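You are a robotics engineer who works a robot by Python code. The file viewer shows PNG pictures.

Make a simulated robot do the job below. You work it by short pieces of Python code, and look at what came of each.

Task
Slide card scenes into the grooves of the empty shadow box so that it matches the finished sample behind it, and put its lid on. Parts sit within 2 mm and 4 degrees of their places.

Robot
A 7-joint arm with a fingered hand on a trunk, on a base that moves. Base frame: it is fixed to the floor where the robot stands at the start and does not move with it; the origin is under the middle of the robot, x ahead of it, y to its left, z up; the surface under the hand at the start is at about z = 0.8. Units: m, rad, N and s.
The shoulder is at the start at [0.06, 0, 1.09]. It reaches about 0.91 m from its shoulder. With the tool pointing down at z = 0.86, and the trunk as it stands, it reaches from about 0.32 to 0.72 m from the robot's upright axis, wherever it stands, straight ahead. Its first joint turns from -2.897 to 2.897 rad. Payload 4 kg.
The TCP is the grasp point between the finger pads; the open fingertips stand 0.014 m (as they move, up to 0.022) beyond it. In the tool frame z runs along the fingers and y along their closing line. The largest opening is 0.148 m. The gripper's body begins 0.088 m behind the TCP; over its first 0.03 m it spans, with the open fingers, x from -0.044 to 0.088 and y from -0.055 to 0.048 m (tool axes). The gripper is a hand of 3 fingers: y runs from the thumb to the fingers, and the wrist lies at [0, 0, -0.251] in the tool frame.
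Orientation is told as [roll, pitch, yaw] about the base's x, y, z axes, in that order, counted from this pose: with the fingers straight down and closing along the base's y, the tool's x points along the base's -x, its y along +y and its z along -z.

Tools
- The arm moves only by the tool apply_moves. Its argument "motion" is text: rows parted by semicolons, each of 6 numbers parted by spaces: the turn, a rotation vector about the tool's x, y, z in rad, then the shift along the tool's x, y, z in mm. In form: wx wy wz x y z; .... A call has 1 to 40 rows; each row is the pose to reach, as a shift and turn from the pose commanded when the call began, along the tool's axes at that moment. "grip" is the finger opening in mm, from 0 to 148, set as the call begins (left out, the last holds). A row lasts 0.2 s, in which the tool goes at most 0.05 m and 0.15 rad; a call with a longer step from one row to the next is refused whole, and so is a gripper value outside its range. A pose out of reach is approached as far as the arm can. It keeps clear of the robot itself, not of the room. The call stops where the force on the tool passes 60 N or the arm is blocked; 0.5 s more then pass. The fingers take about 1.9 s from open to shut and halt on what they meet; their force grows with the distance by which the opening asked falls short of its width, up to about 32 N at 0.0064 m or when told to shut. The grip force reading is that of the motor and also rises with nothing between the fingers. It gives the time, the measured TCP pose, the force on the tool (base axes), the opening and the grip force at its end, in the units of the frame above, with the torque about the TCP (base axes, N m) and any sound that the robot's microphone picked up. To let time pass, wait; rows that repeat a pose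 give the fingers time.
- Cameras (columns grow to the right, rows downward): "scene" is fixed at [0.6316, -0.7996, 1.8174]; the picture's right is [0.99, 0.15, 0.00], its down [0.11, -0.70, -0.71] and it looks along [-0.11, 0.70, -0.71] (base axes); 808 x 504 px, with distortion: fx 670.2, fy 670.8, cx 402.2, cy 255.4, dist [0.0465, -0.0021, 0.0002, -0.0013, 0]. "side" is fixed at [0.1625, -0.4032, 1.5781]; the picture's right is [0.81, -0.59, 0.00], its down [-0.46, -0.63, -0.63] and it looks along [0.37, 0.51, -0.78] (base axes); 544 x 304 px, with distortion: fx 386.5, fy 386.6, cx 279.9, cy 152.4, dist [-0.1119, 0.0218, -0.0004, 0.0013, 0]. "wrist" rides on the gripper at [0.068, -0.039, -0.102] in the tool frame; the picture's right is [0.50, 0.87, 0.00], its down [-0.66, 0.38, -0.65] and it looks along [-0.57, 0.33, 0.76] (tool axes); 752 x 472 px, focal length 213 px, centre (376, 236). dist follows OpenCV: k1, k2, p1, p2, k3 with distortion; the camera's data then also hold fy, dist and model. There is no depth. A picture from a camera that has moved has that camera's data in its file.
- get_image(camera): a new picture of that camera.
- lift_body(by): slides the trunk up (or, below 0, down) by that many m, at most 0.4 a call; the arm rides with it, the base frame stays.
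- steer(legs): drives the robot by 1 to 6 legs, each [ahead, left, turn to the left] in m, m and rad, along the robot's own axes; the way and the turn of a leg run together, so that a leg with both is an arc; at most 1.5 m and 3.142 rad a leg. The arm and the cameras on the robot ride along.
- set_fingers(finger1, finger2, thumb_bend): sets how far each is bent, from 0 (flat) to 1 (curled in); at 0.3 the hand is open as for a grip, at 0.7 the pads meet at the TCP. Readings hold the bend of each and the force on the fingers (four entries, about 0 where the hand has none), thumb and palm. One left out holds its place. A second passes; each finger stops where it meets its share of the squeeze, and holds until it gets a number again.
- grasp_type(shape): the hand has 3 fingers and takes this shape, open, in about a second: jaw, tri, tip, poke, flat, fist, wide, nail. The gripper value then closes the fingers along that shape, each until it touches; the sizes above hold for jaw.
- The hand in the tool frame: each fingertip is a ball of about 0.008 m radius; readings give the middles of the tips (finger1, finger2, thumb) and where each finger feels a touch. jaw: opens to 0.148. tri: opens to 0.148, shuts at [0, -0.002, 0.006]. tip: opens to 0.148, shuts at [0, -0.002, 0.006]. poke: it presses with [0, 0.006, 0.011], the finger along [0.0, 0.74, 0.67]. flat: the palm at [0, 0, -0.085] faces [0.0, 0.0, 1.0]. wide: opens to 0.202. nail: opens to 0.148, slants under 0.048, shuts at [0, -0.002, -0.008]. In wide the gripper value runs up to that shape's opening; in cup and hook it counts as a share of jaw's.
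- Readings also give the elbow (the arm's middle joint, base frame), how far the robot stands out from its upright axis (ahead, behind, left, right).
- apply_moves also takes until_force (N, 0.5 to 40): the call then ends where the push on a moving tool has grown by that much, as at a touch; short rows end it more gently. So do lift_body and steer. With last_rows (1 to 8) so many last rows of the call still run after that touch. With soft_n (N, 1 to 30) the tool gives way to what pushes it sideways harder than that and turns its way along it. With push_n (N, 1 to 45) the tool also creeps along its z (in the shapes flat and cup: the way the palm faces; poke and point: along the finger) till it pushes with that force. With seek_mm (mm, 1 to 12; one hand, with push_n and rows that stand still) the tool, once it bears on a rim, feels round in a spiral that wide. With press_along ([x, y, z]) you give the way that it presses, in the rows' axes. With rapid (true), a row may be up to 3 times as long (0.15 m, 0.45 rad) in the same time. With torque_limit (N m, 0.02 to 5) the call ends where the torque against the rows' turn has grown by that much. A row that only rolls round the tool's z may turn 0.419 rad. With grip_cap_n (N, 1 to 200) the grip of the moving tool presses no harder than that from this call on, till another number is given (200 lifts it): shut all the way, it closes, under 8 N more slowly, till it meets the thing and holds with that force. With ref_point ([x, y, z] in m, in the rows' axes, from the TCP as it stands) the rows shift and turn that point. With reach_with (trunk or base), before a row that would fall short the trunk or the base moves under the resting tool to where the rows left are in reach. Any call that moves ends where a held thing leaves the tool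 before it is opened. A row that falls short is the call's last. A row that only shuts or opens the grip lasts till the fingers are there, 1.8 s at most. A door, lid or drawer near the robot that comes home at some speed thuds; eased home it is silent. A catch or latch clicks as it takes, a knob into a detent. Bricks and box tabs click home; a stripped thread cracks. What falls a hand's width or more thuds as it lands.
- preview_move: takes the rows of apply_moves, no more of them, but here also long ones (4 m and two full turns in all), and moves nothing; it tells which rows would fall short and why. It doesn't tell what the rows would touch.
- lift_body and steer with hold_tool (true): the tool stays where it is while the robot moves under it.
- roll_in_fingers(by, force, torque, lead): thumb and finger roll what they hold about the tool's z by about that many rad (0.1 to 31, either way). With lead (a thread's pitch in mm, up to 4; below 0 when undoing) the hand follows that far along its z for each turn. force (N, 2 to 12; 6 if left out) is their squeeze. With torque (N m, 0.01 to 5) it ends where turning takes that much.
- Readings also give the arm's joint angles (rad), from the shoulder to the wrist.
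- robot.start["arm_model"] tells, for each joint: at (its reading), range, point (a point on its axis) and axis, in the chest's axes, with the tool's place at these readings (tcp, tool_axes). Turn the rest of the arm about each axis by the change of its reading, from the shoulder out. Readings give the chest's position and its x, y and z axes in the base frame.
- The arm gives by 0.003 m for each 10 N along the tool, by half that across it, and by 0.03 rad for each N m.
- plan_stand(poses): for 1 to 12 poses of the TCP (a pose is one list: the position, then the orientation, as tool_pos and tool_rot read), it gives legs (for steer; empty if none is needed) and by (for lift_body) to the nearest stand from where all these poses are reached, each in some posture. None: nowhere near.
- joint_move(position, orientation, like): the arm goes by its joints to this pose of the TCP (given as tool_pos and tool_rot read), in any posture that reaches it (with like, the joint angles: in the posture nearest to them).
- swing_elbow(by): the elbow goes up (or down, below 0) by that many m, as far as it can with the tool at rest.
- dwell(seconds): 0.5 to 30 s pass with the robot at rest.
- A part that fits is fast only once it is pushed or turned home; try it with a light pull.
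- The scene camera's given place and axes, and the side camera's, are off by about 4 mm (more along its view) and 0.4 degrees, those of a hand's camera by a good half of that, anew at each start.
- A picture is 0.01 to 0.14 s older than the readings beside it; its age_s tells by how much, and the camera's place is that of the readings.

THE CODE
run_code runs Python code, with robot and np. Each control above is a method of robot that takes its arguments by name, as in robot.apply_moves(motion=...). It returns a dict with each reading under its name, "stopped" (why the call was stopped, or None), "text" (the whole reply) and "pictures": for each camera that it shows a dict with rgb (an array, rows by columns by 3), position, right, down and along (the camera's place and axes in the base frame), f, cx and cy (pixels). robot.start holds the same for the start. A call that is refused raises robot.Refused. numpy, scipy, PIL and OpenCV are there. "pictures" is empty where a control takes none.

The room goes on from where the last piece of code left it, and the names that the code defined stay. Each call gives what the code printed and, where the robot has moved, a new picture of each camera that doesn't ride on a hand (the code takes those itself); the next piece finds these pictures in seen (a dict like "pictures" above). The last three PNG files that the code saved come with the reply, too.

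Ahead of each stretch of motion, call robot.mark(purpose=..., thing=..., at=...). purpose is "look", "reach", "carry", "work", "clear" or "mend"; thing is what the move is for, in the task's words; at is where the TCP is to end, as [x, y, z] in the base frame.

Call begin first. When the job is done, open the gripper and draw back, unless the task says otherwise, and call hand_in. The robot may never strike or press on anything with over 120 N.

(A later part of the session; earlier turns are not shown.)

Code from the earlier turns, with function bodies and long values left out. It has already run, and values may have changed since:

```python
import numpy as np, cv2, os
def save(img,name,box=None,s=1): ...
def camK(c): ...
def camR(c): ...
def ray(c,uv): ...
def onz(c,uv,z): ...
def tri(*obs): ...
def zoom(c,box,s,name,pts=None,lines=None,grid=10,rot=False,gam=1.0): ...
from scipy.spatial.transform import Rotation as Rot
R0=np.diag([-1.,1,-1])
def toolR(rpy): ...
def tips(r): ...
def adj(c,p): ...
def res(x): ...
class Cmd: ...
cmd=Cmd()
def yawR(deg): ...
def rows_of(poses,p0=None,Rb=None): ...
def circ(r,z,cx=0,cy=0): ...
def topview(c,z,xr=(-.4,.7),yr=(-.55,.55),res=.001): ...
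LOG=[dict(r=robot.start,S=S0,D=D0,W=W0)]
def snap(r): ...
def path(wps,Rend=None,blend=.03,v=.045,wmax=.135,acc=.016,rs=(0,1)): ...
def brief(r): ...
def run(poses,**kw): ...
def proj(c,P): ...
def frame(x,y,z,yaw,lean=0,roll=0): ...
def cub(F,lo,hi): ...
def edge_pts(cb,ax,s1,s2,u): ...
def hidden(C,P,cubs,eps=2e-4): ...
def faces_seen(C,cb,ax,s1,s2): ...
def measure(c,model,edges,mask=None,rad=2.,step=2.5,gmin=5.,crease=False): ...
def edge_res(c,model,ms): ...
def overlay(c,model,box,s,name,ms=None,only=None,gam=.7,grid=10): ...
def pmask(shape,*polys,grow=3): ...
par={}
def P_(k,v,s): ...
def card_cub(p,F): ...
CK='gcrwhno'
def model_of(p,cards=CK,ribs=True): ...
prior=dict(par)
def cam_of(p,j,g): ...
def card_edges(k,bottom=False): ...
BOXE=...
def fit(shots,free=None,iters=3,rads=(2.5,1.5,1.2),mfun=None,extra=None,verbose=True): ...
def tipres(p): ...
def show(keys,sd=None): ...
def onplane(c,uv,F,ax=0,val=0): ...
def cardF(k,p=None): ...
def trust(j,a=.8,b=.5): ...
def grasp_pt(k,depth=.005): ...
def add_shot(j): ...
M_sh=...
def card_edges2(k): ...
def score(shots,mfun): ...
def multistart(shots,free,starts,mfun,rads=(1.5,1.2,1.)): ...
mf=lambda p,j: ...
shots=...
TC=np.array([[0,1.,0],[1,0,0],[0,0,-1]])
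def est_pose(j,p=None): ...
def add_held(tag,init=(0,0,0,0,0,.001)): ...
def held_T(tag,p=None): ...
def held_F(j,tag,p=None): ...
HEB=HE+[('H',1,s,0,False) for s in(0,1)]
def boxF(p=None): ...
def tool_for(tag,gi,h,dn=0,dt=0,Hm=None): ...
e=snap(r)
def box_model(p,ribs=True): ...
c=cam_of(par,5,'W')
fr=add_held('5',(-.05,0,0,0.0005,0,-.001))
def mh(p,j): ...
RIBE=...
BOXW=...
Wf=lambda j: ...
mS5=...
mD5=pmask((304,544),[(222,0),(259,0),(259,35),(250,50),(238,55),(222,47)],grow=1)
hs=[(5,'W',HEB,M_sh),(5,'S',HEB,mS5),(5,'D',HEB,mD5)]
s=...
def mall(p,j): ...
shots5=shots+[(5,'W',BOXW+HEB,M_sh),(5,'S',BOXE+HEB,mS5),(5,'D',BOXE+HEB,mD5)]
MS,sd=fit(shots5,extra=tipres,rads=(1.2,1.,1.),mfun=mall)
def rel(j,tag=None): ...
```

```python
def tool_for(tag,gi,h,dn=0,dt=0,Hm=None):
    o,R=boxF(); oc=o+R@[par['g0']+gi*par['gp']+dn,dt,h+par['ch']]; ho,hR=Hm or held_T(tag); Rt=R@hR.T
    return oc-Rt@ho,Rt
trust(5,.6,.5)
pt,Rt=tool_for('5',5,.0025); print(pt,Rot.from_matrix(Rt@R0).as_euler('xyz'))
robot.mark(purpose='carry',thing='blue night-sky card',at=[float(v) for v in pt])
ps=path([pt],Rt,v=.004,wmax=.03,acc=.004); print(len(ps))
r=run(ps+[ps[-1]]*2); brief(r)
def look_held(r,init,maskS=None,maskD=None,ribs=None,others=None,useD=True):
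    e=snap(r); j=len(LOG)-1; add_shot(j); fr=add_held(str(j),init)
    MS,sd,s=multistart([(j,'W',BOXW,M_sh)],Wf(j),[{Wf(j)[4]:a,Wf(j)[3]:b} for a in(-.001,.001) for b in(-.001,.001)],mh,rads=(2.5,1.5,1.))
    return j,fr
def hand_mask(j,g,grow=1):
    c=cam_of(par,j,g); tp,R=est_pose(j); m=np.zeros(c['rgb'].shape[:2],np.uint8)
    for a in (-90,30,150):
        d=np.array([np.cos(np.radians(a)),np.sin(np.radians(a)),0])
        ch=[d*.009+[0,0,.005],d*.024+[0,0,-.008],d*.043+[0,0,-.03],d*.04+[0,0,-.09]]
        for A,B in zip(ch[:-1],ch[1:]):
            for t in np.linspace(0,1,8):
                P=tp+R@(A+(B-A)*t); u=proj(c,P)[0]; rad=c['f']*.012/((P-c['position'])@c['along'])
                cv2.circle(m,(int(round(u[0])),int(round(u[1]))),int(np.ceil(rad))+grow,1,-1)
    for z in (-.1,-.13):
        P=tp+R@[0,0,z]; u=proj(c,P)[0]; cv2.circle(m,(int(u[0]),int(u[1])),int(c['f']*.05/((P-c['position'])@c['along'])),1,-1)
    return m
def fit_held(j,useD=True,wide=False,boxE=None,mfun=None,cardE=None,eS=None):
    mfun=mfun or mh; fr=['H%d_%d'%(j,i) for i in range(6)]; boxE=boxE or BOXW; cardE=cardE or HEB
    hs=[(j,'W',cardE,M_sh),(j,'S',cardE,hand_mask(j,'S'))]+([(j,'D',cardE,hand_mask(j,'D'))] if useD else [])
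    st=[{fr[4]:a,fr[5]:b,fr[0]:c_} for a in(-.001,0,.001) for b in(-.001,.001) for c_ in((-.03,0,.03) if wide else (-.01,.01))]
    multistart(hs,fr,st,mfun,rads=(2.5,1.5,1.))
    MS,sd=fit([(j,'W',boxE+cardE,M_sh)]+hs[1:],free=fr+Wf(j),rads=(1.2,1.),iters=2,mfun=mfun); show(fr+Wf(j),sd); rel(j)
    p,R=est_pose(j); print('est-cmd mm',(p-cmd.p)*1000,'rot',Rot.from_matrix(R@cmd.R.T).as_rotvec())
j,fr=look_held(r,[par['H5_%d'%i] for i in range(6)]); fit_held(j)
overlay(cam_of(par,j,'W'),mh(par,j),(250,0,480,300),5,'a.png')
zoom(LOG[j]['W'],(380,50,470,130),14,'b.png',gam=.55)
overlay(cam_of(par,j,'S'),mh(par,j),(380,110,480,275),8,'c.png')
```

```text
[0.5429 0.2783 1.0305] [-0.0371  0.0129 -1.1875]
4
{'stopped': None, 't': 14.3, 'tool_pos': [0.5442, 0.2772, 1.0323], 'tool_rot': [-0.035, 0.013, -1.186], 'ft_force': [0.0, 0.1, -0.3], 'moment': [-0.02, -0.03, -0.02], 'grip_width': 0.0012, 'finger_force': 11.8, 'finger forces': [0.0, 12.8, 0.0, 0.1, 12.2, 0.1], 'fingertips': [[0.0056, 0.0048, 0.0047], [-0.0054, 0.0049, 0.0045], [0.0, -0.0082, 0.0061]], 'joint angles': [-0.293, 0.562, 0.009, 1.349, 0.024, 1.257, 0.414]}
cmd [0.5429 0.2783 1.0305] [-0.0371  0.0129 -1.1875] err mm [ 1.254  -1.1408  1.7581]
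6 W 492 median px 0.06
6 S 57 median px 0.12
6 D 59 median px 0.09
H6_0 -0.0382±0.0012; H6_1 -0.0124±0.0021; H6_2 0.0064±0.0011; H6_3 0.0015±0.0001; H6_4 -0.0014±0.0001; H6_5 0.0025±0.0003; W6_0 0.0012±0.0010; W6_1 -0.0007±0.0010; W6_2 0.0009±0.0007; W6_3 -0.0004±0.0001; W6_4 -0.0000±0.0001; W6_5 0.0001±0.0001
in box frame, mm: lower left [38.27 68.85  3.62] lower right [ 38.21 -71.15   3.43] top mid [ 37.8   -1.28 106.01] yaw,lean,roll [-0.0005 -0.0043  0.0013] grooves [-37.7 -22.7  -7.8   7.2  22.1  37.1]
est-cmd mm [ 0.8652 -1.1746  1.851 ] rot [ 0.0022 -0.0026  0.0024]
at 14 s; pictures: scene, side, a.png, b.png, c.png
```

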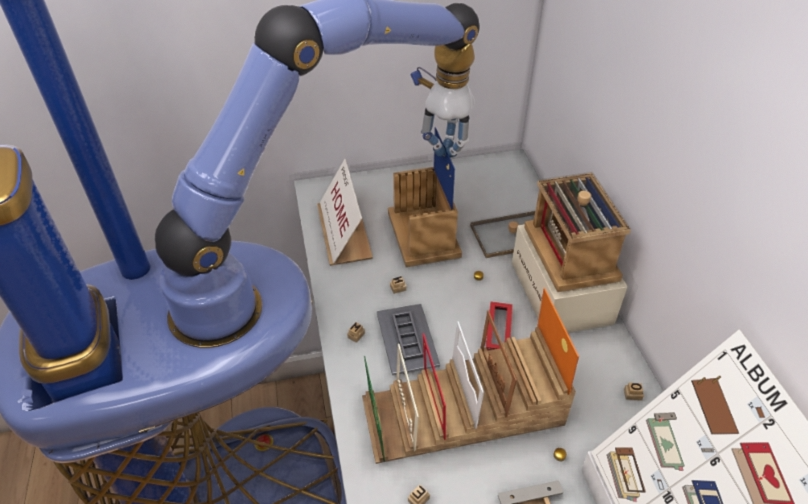

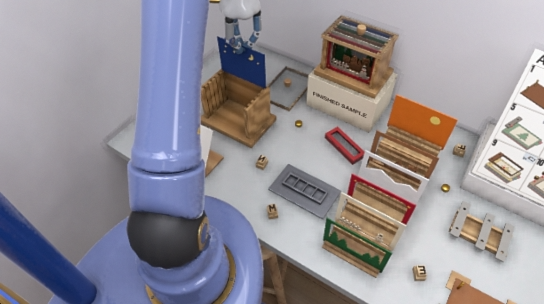

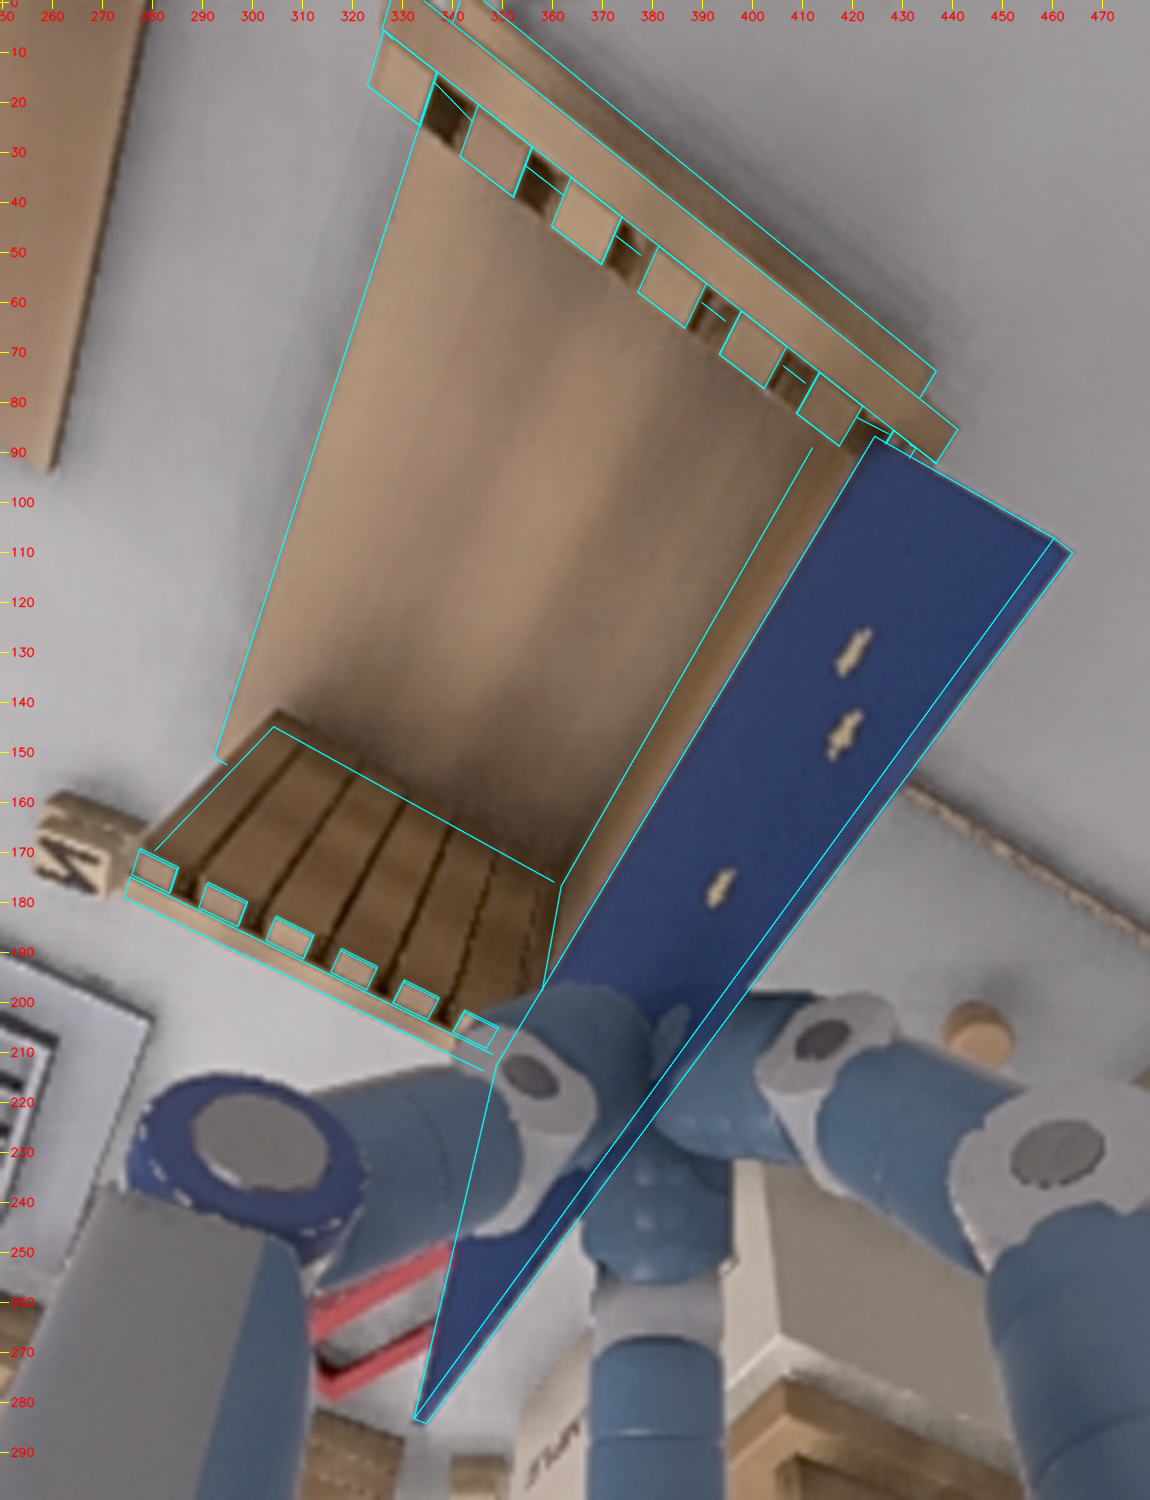

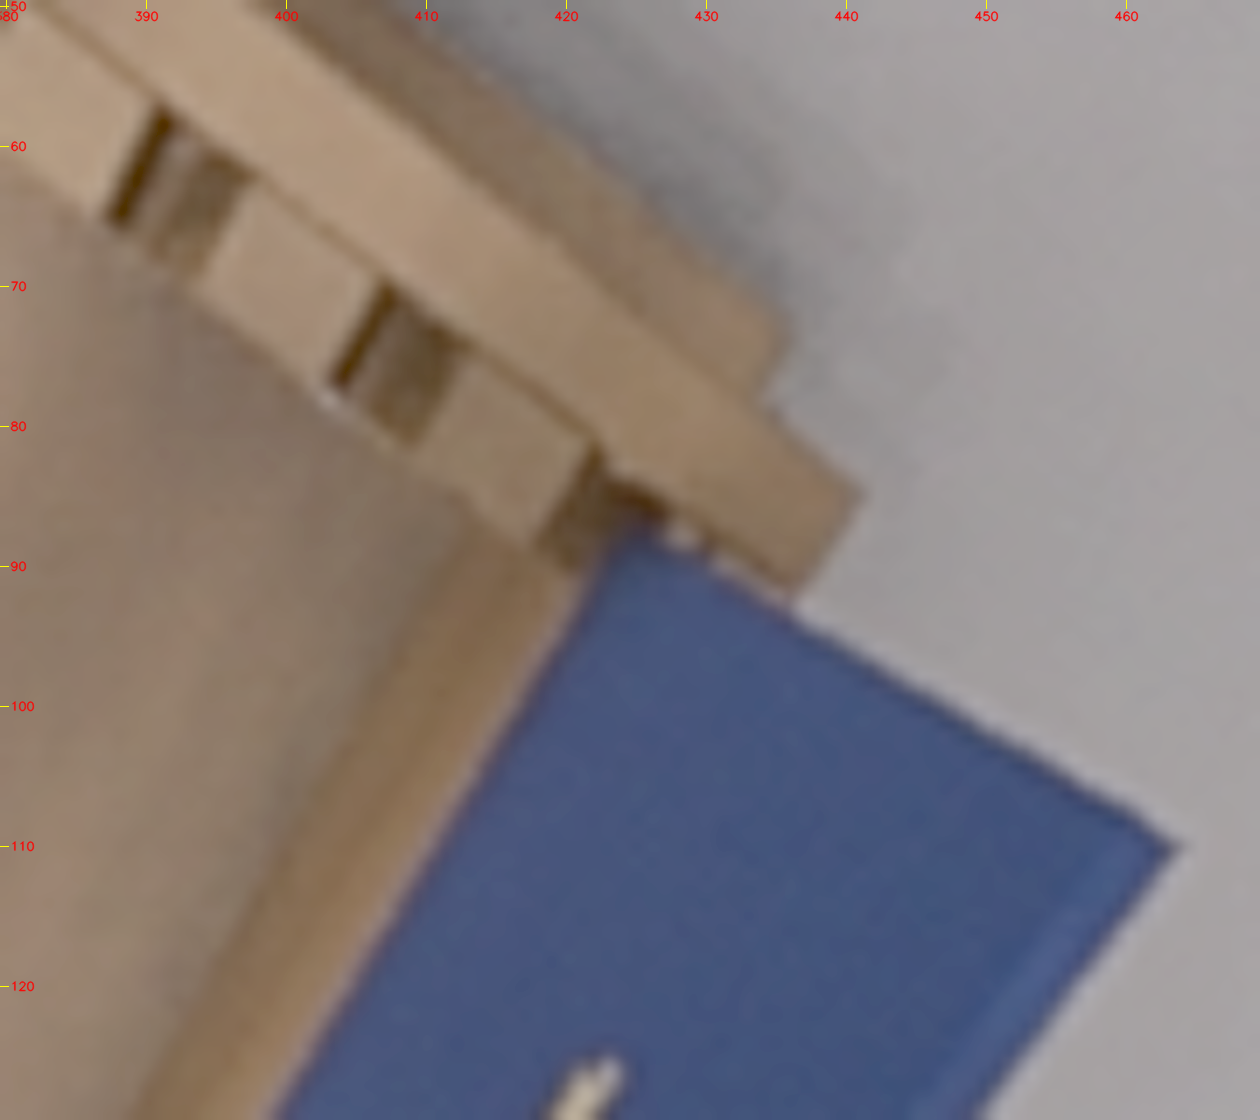

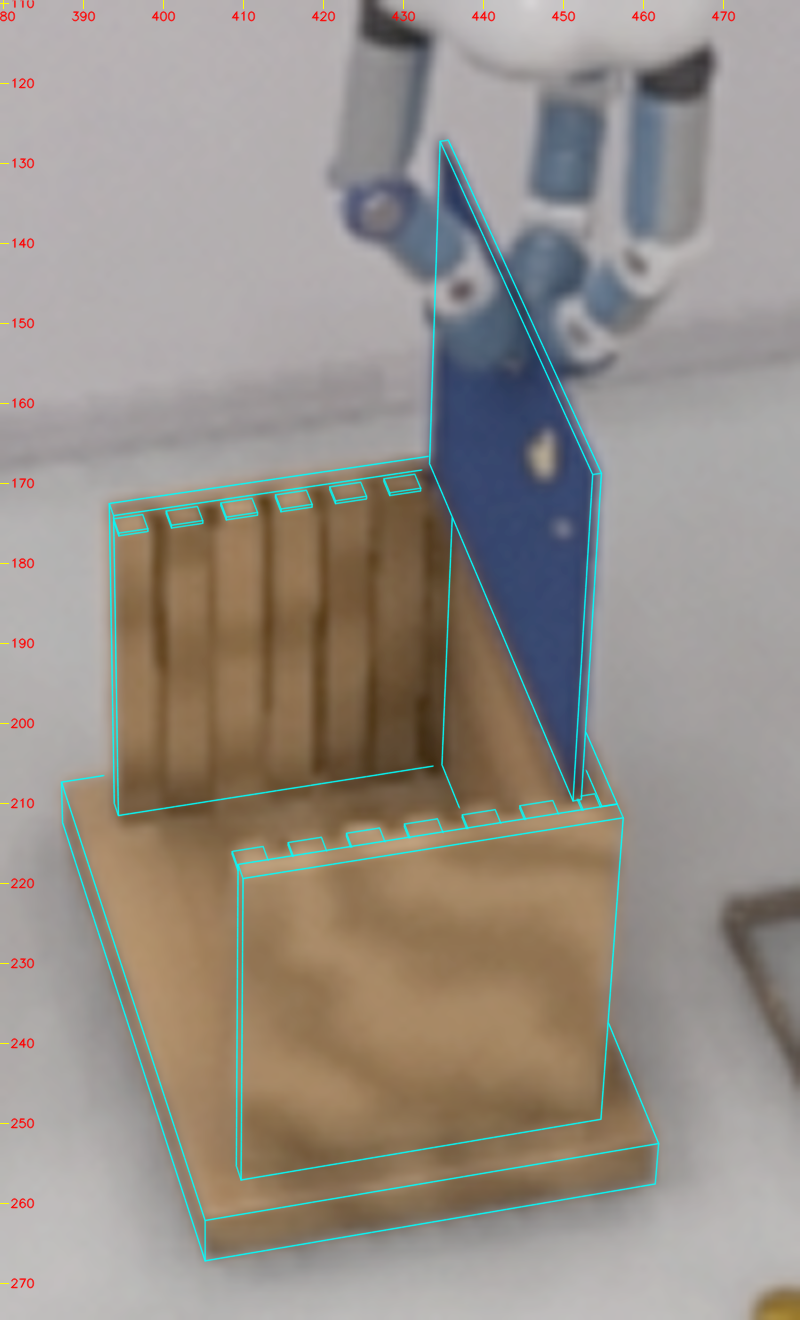

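```python
r=robot.dwell(seconds=1.0); brief(r)
j,fr=look_held(r,[par['H6_%d'%i] for i in range(6)]); fit_held(j)
```

```text
{'stopped': None, 't': 15.3, 'tool_pos': [0.5441, 0.2773, 1.0324], 'tool_rot': [-0.035, 0.013, -1.186], 'ft_force': [0.2, 0.1, 0.0], 'moment': [0.01, 0.01, 0.01], 'grip_width': 0.0012, 'finger_force': 11.9, 'finger forces': [0.0, 12.8, 0.0, 0.0, 12.3, 0.0], 'fingertips': [[0.0056, 0.0048, 0.0047], [-0.0054, 0.0049, 0.0045], [0.0, -0.0082, 0.0061]], 'joint angles': [-0.293, 0.562, 0.009, 1.349, 0.024, 1.257, 0.414]}
cmd [0.5429 0.2783 1.0305] [-0.0371  0.0129 -1.1875] err mm [ 1.154  -1.0408  1.8581]
7 W 485 median px 0.06
7 S 57 median px 0.13
7 D 59 median px 0.08
H7_0 -0.0383±0.0012; H7_1 -0.0130±0.0021; H7_2 0.0066±0.0012; H7_3 0.0015±0.0001; H7_4 -0.0015±0.0001; H7_5 0.0027±0.0003; W7_0 0.0013±0.0010; W7_1 -0.0007±0.0010; W7_2 0.0010±0.0008; W7_3 -0.0003±0.0001; W7_4 -0.0001±0.0001; W7_5 0.0002±0.0001
in box frame, mm: lower left [38.26 68.93  3.59] lower right [ 38.18 -71.07   3.46] top mid [ 37.78  -1.16 106.02] yaw,lean,roll [-0.0006 -0.0043  0.0009] grooves [-37.7 -22.7  -7.8   7.2  22.1  37.1]
est-cmd mm [ 0.8643 -1.0913  2.015 ] rot [ 0.0023 -0.0025  0.0025]
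at 15 s; pictures: scene, side
```

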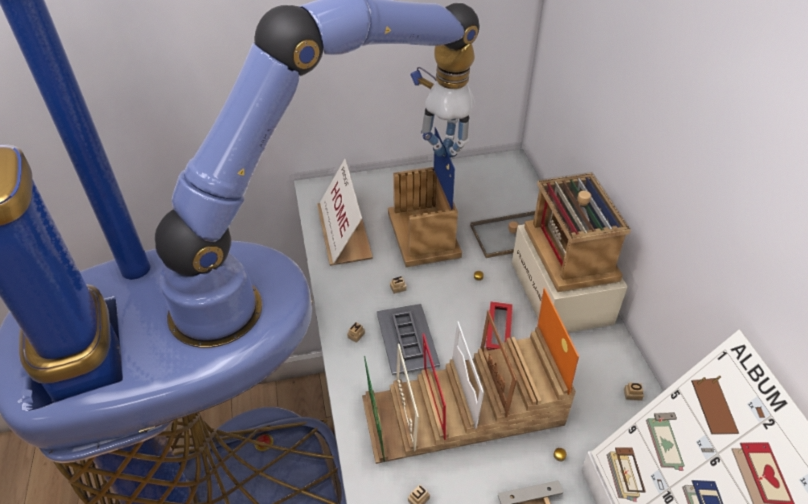

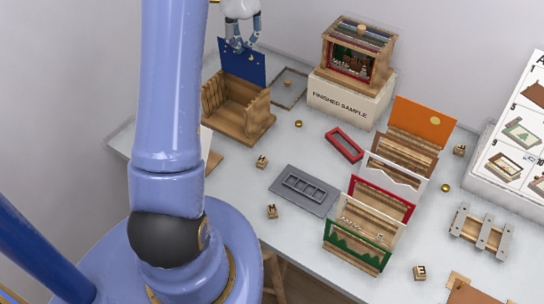

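```python
def card_pose(gi,dt,hl,phi,Hm,dn=0):
    o,R=boxF(); Rc=R@Rot.from_rotvec([-phi,0,0]).as_matrix()
    b=o+R@[par['g0']+gi*par['gp']+dn,dt/1000,hl/1000+.07*np.sin(phi)]
    oc=b+Rc@[0,0,par['ch']]; ho,hR=Hm; Rt=Rc@hR.T
    return oc-Rt@ho,Rt
def chain(keys):
    out=[]; p0,Ra=cmd.p,cmd.R
    for (p1,Rb),n in keys:
        wv=Rot.from_matrix(Ra.T@Rb).as_rotvec()
        out+=[(p0+(p1-p0)*i/n,Ra@Rot.from_rotvec(wv*i/n).as_matrix()) for i in range(1,n+1)]; p0,Ra=p1,Rb
    return out
trust(7,.6,.5); Hm=held_T('7')
K=[((-1.8,2,.06),3),((-1.8,-3,.06),3),((1.4,-5.3,.06),2),((1.4,-10.5,.05),3),((0,-22,0),4)]
ps=chain([(card_pose(5,*k,Hm),n) for k,n in K])
robot.mark(purpose='carry',thing='blue night-sky card',at=[float(v) for v in ps[-1][0]])
r=run(ps,until_force=3); brief(r); print(r['text'][:300])
j,fr=look_held(r,[par['H7_%d'%i] for i in range(6)]); fit_held(j)
overlay(cam_of(par,j,'W'),mh(par,j),(250,0,480,300),5,'a.png')
zoom(LOG[j]['W'],(380,50,470,130),14,'b.png',gam=.55)
zoom(LOG[j]['S'],(380,120,480,245),10,'c.png',gam=.7)
```

```text
{'stopped': None, 't': 18.8, 'tool_pos': [0.5417, 0.2796, 1.0065], 'tool_rot': [-0.036, 0.013, -1.186], 'ft_force': [0.0, 0.6, 0.0], 'moment': [0.0, -0.01, -0.01], 'grip_width': 0.0012, 'finger_force': 12.1, 'finger forces': [0.0, 13.2, 0.0, 0.0, 12.3, 0.0], 'fingertips': [[0.0056, 0.0048, 0.0047], [-0.0054, 0.0049, 0.0045], [0.0, -0.0082, 0.0061]], 'joint angles': [-0.293, 0.585, 0.01, 1.389, 0.023, 1.196, 0.415]}
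cmd [0.5427 0.2781 1.007 ] [-0.0382  0.0131 -1.1845] err mm [-1.0291  1.5275 -0.5298]
t: 18.8
tool_pos: [0.5417, 0.2796, 1.0065]
tool_rot: [-0.036, 0.013, -1.186]
ft_force: [0.0, 0.6, 0.0]
moment: [0.0, -0.01, -0.01]
grip_width: 0.0012
finger_force: 12.1
shape: jaw
bend: [0.71, 0.71, 0.7]
finger forces: [0.0, 13.2, 0.0, 0.0, 12.3, 0.0]
fingertips: [[0.0056, 0.0048, 0.0047], [-0.0054,
8 W 488 median px 0.07
8 S 51 median px 0.18
8 D 50 median px 0.12
H8_0 -0.0331±0.0013; H8_1 -0.0036±0.0024; H8_2 0.0043±0.0012; H8_3 0.0005±0.0001; H8_4 -0.0005±0.0001; H8_5 0.0023±0.0003; W8_0 0.0015±0.0009; W8_1 -0.0001±0.0010; W8_2 0.0010±0.0006; W8_3 0.0003±0.0001; W8_4 -0.0011±0.0001; W8_5 0.0013±0.0001
in box frame, mm: lower left [ 37.16  70.68 -20.1 ] lower right [ 37.4  -69.31 -21.6 ] top mid [37.52 -0.41 81.64] yaw,lean,roll [0.0017 0.0023 0.0107] grooves [-37.7 -22.7  -7.8   7.2  22.1  37.1]
est-cmd mm [-0.7336  0.3913  0.7583] rot [ 0.0022 -0.0022 -0.0005]
at 19 s; pictures: scene, side, a.png, b.png, c.png
```

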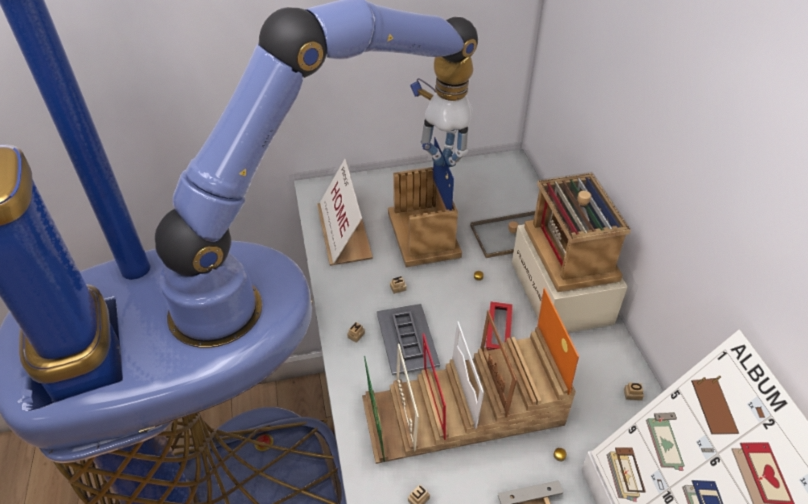

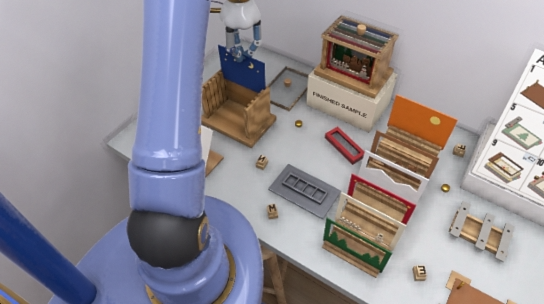

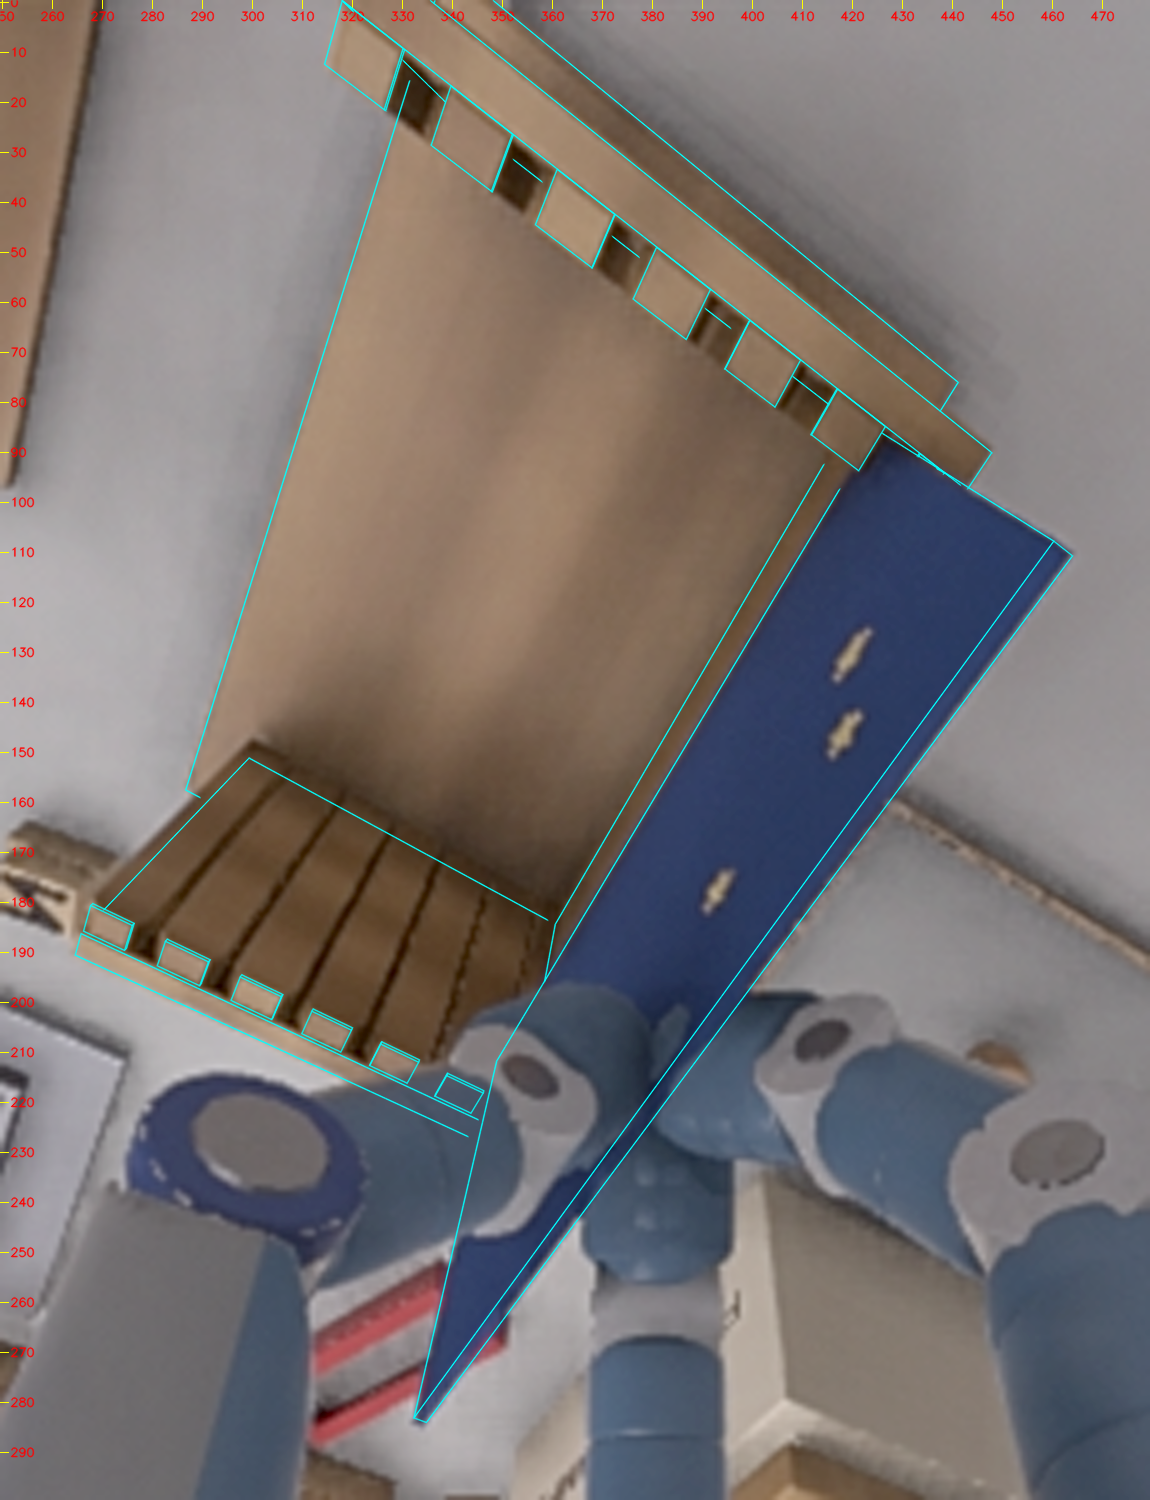

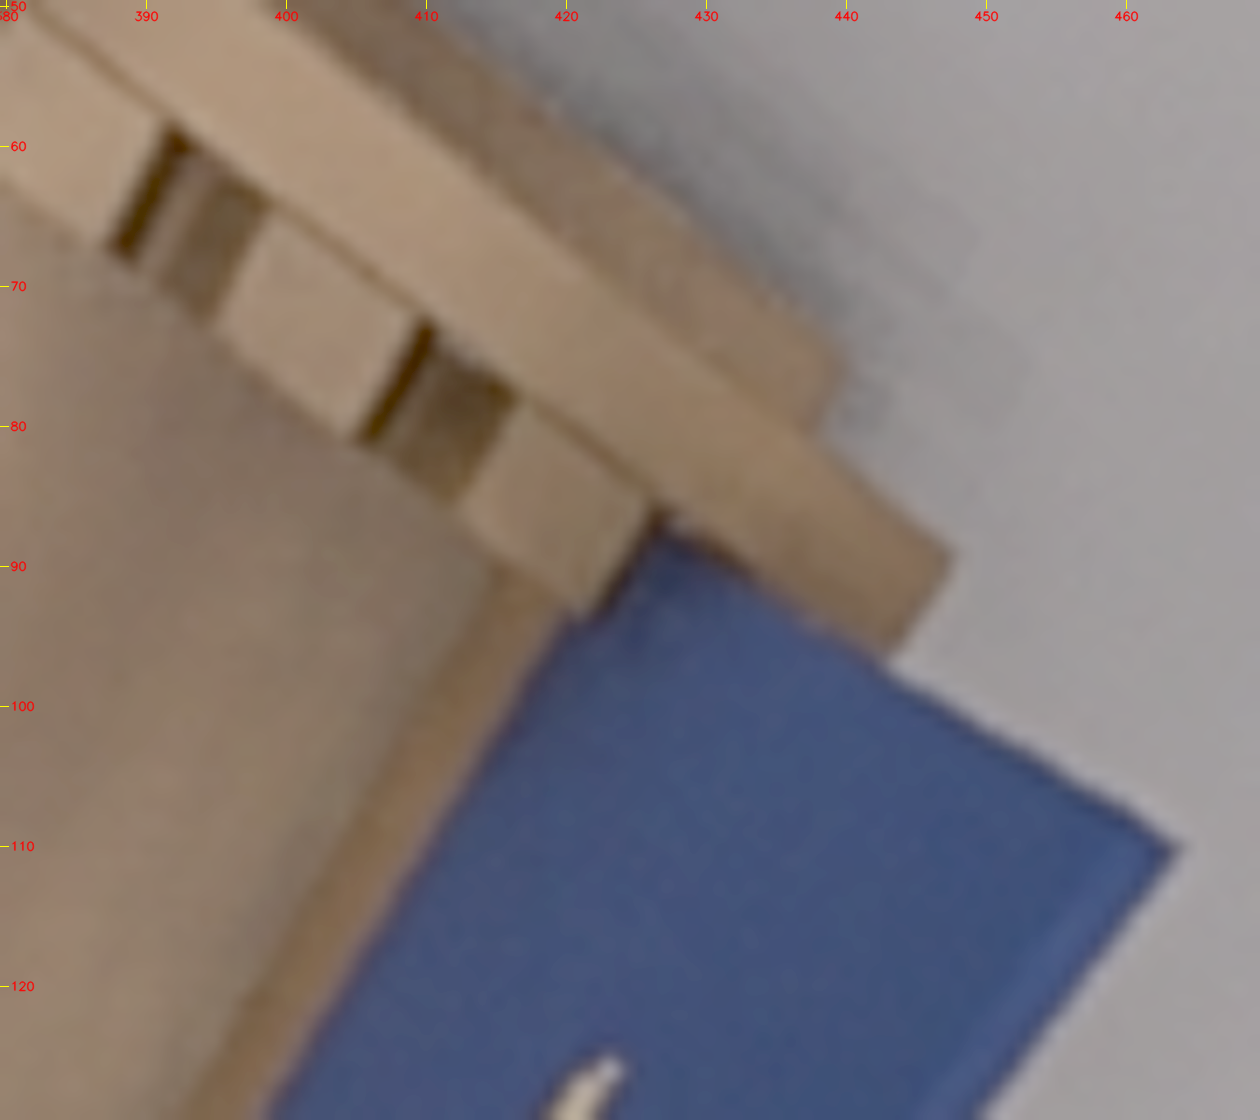

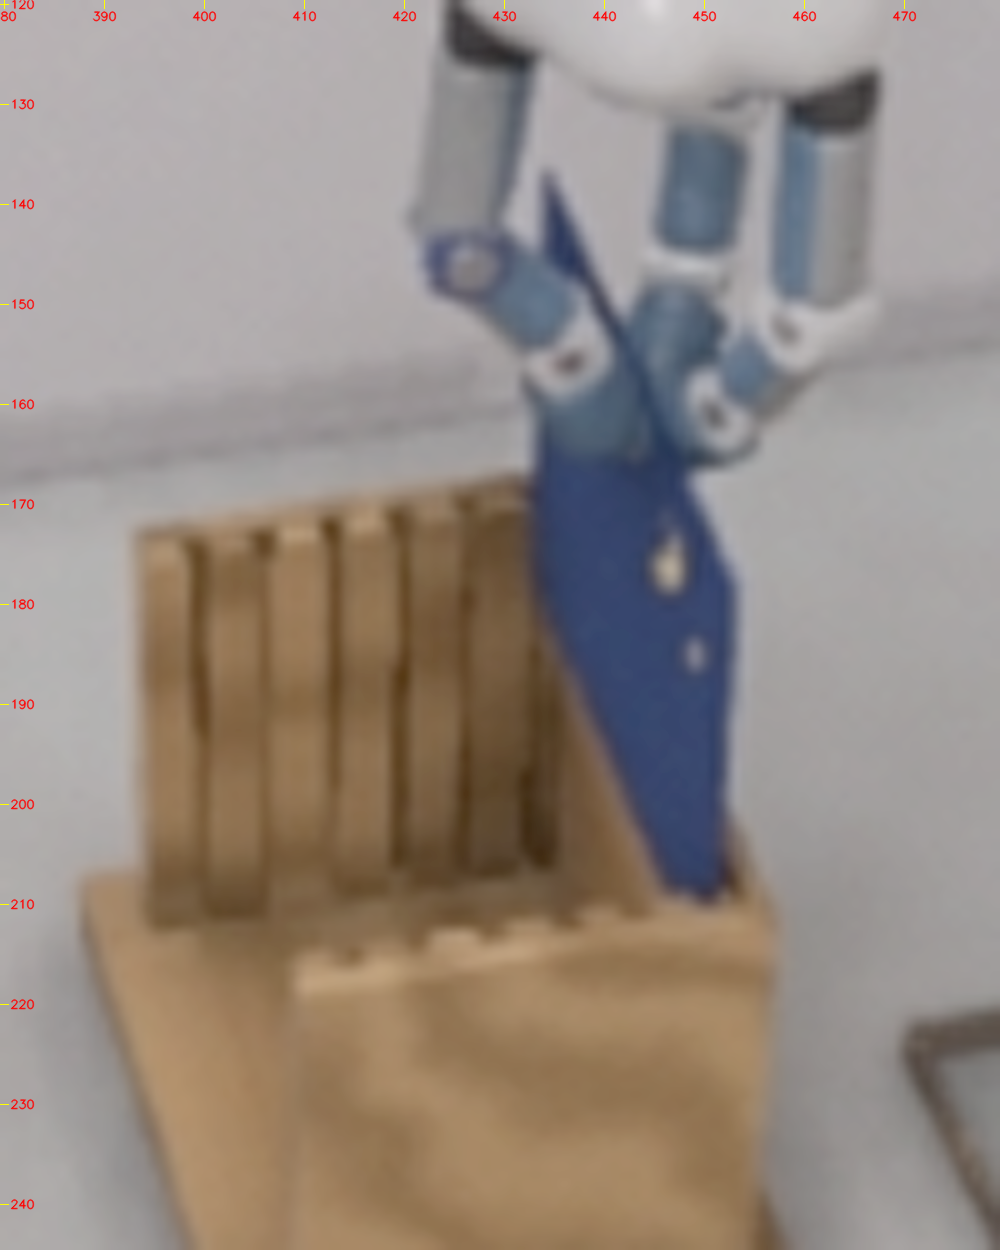

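```python
pe=cmd.p.copy(); pe[2]=.9412
robot.mark(purpose='carry',thing='blue night-sky card',at=[float(v) for v in pe])
r=run(path([pe],v=.006,acc=.004),until_force=4); brief(r)
e=snap(r); j=len(LOG)-1; add_shot(j)
zoom(e['W'],(220,0,520,300),4.5,'a.png',gam=.6,grid=20)
zoom(e['S'],(380,130,480,275),9,'c.png',gam=.7)
```

```text
{'stopped': None, 't': 21.9, 'tool_pos': [0.5437, 0.2796, 0.9401], 'tool_rot': [-0.037, 0.013, -1.186], 'ft_force': [-0.7, 0.5, 0.4], 'moment': [-0.03, -0.03, -0.01], 'grip_width': 0.0011, 'finger_force': 12.2, 'finger forces': [0.1, 0.1, 0.1, 0.0, 12.1, 0.0], 'fingertips': [[0.0056, 0.0048, 0.0047], [-0.0054, 0.0049, 0.0045], [0.0, -0.0082, 0.0061]], 'joint angles': [-0.293, 0.661, 0.012, 1.475, 0.023, 1.035, 0.41]}
cmd [0.5427 0.2781 0.9412] [-0.0382  0.0131 -1.1845] err mm [ 0.9709  1.5275 -1.1   ]
at 22 s; pictures: scene, side, a.png, c.png
```

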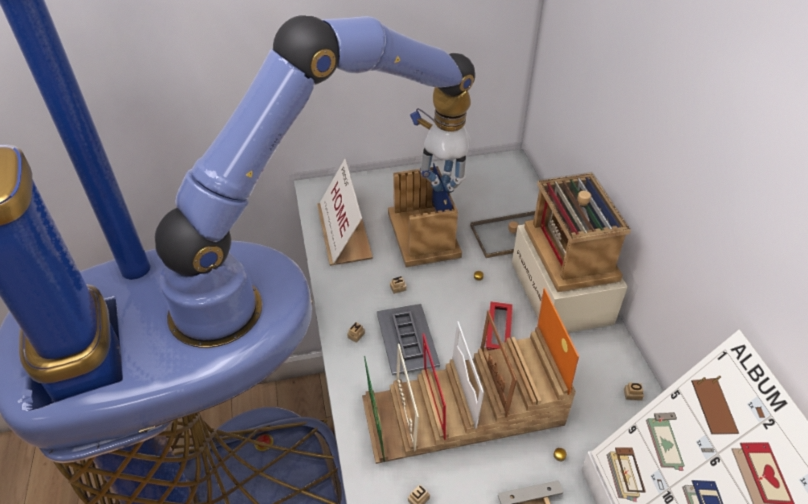

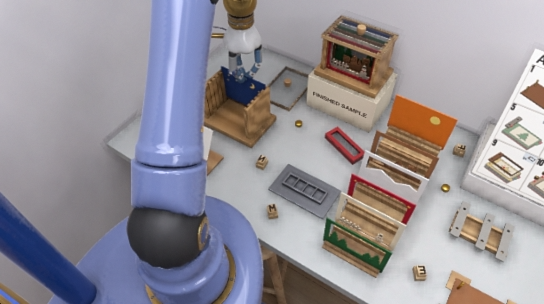

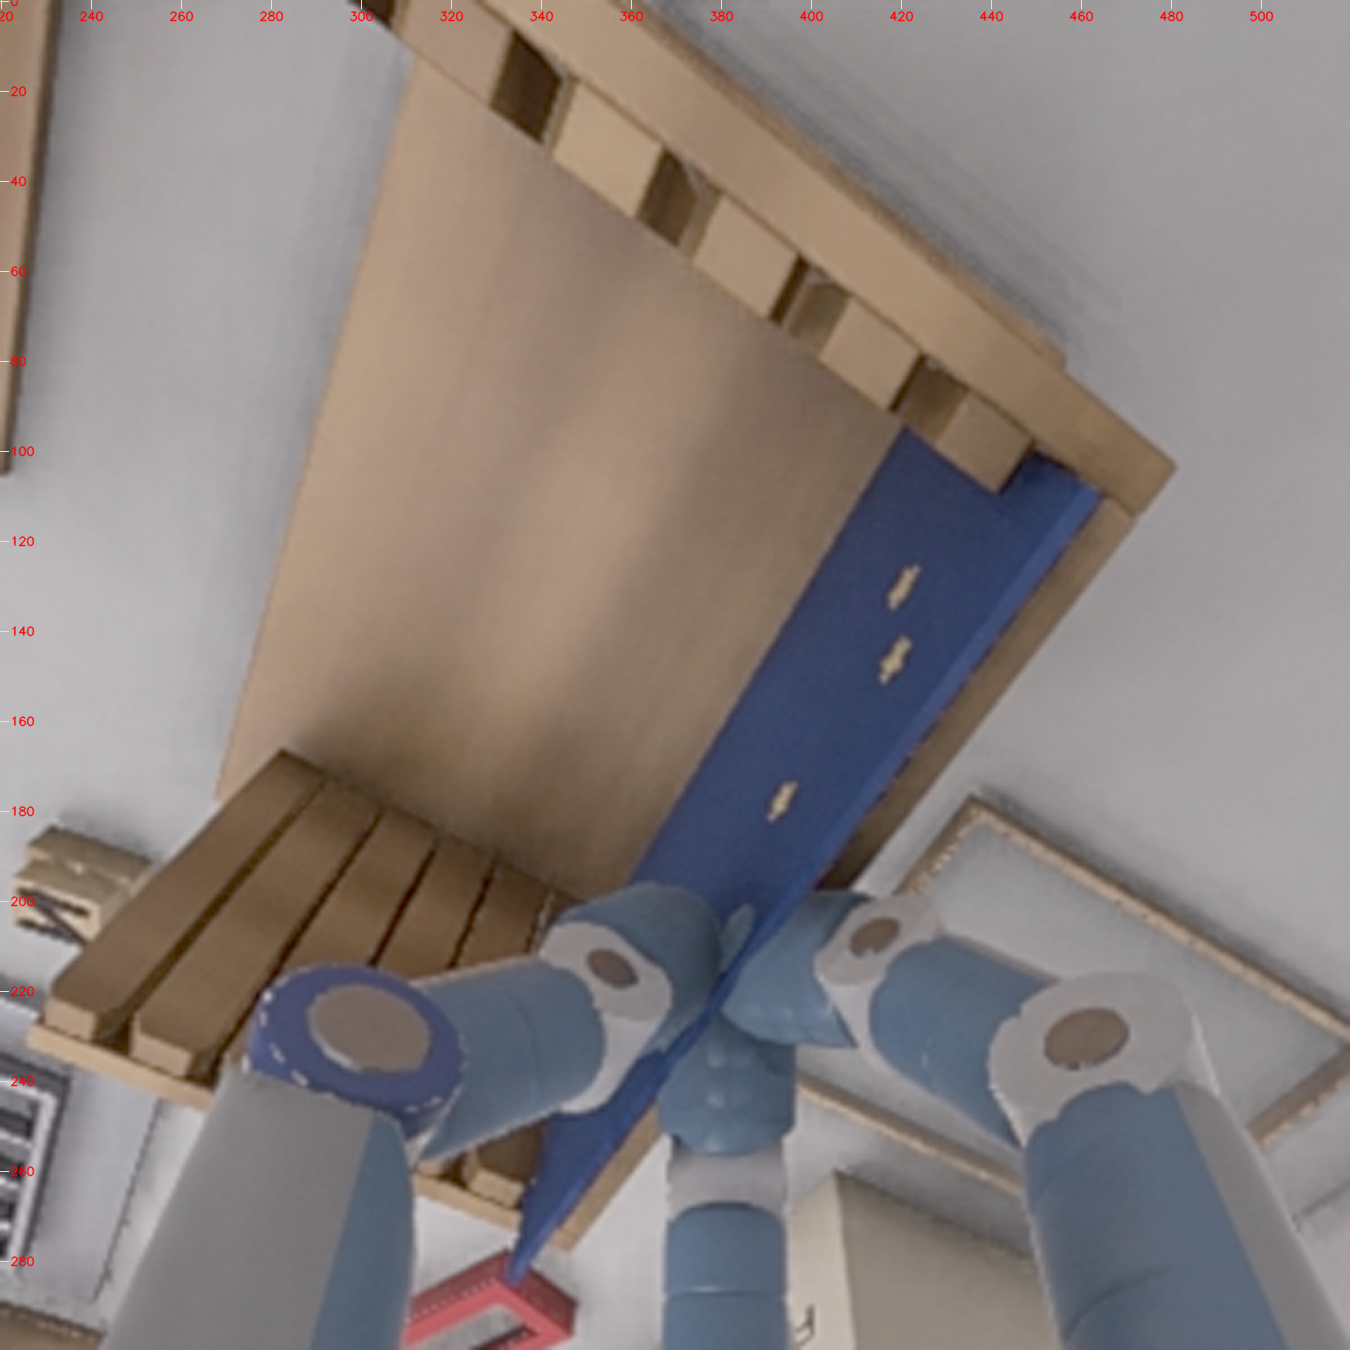

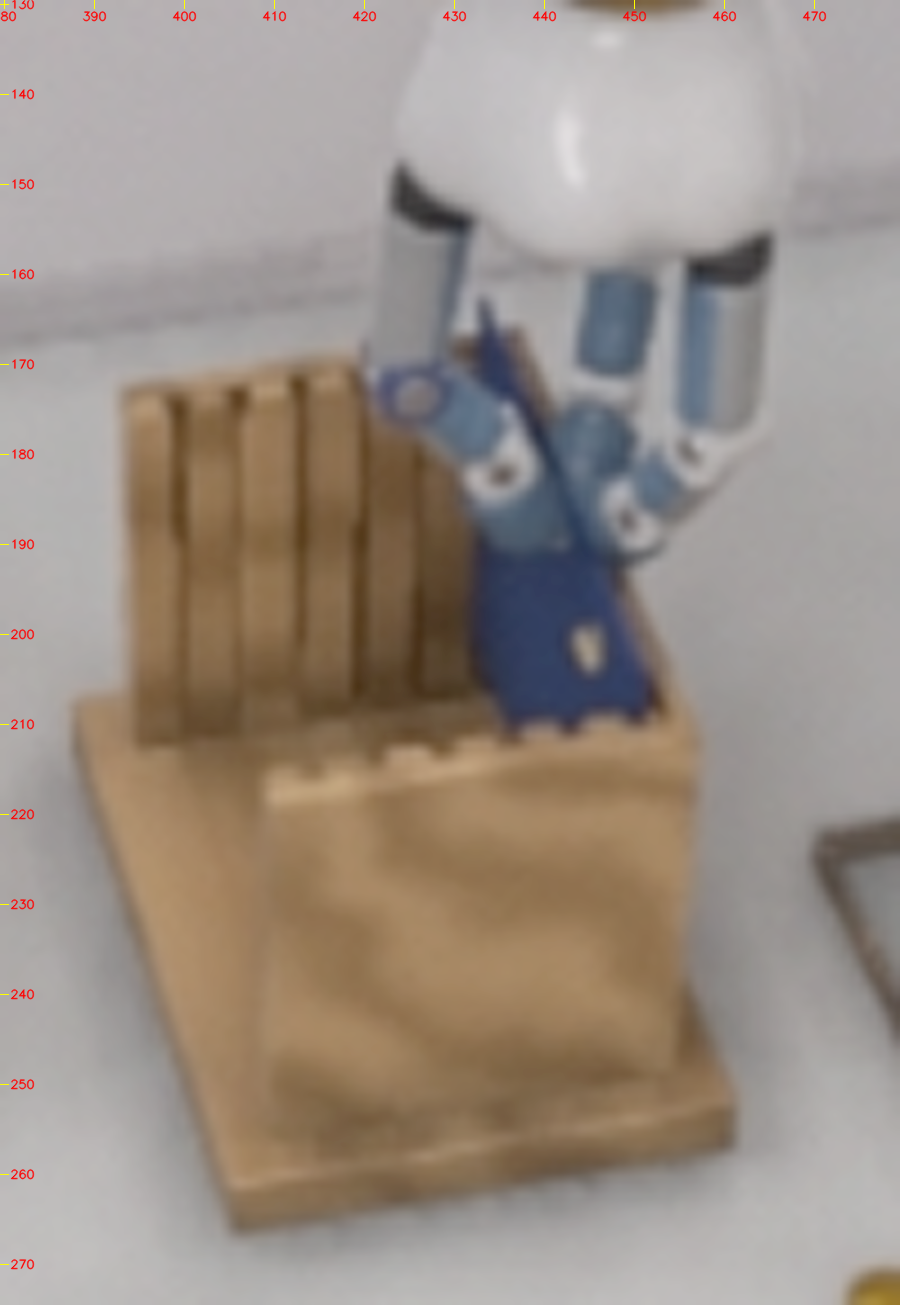

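```python
robot.mark(purpose='clear',thing='blue night-sky card',at=[float(v) for v in cmd.p])
r=run([(cmd.p,cmd.R)],grip=14); brief(r)
eRel=snap(r); add_shot(len(LOG)-1)
zoom(eRel['W'],(220,0,520,300),4.5,'a.png',gam=.6,grid=20)
RY=np.mean([par[k+'yaw'] for k in CK]); n_r=np.array([np.cos(RY),np.sin(RY),0])
TILT=-.036
Rgt=Rot.from_euler('z',RY).as_matrix()@(Rot.from_rotvec([TILT,0,0]).as_matrix()@TC).T
print(Rot.from_matrix(Rgt@R0).as_euler('xyz'))
def grasp_pt(k):
    o,R=cardF(k); b=o+R@[0,0,-.094]
    return np.array([b[0],b[1],o[2]+.0003])+.0012*n_r
GP={k:grasp_pt(k) for k in CK}
def fetch(k,name,zt,op=48):
    g=GP[k]; ps=path([[cmd.p[0],cmd.p[1],zt],[g[0],g[1],zt],g],Rgt,blend=[.045,.022],rs=(.1,.8),acc=.014)
    robot.mark(purpose='reach',thing=name,at=[float(v) for v in g])
    r=run(ps,grip=op); brief(r); return r
```

```text
{'stopped': None, 't': 23.4, 'tool_pos': [0.5441, 0.2776, 0.9409], 'tool_rot': [-0.036, 0.014, -1.187], 'ft_force': [-0.7, -0.1, 2.0], 'moment': [-0.03, 0.0, 0.02], 'grip_width': 0.0153, 'finger_force': 0.0, 'finger forces': [0.0, 1.6, 0.1, 0.0, 0.0, 0.0], 'fingertips': [[0.0124, 0.0069, 0.0047], [-0.0142, 0.0085, 0.0055], [-0.0003, -0.015, 0.0054]], 'joint angles': [-0.293, 0.658, 0.012, 1.478, 0.023, 1.033, 0.41]}
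cmd [0.5427 0.2781 0.9412] [-0.0382  0.0131 -1.1845] err mm [ 1.3709 -0.4725 -0.3   ]
[-0.036   0.     -1.2059]
at 23 s; pictures: scene, side, a.png
```

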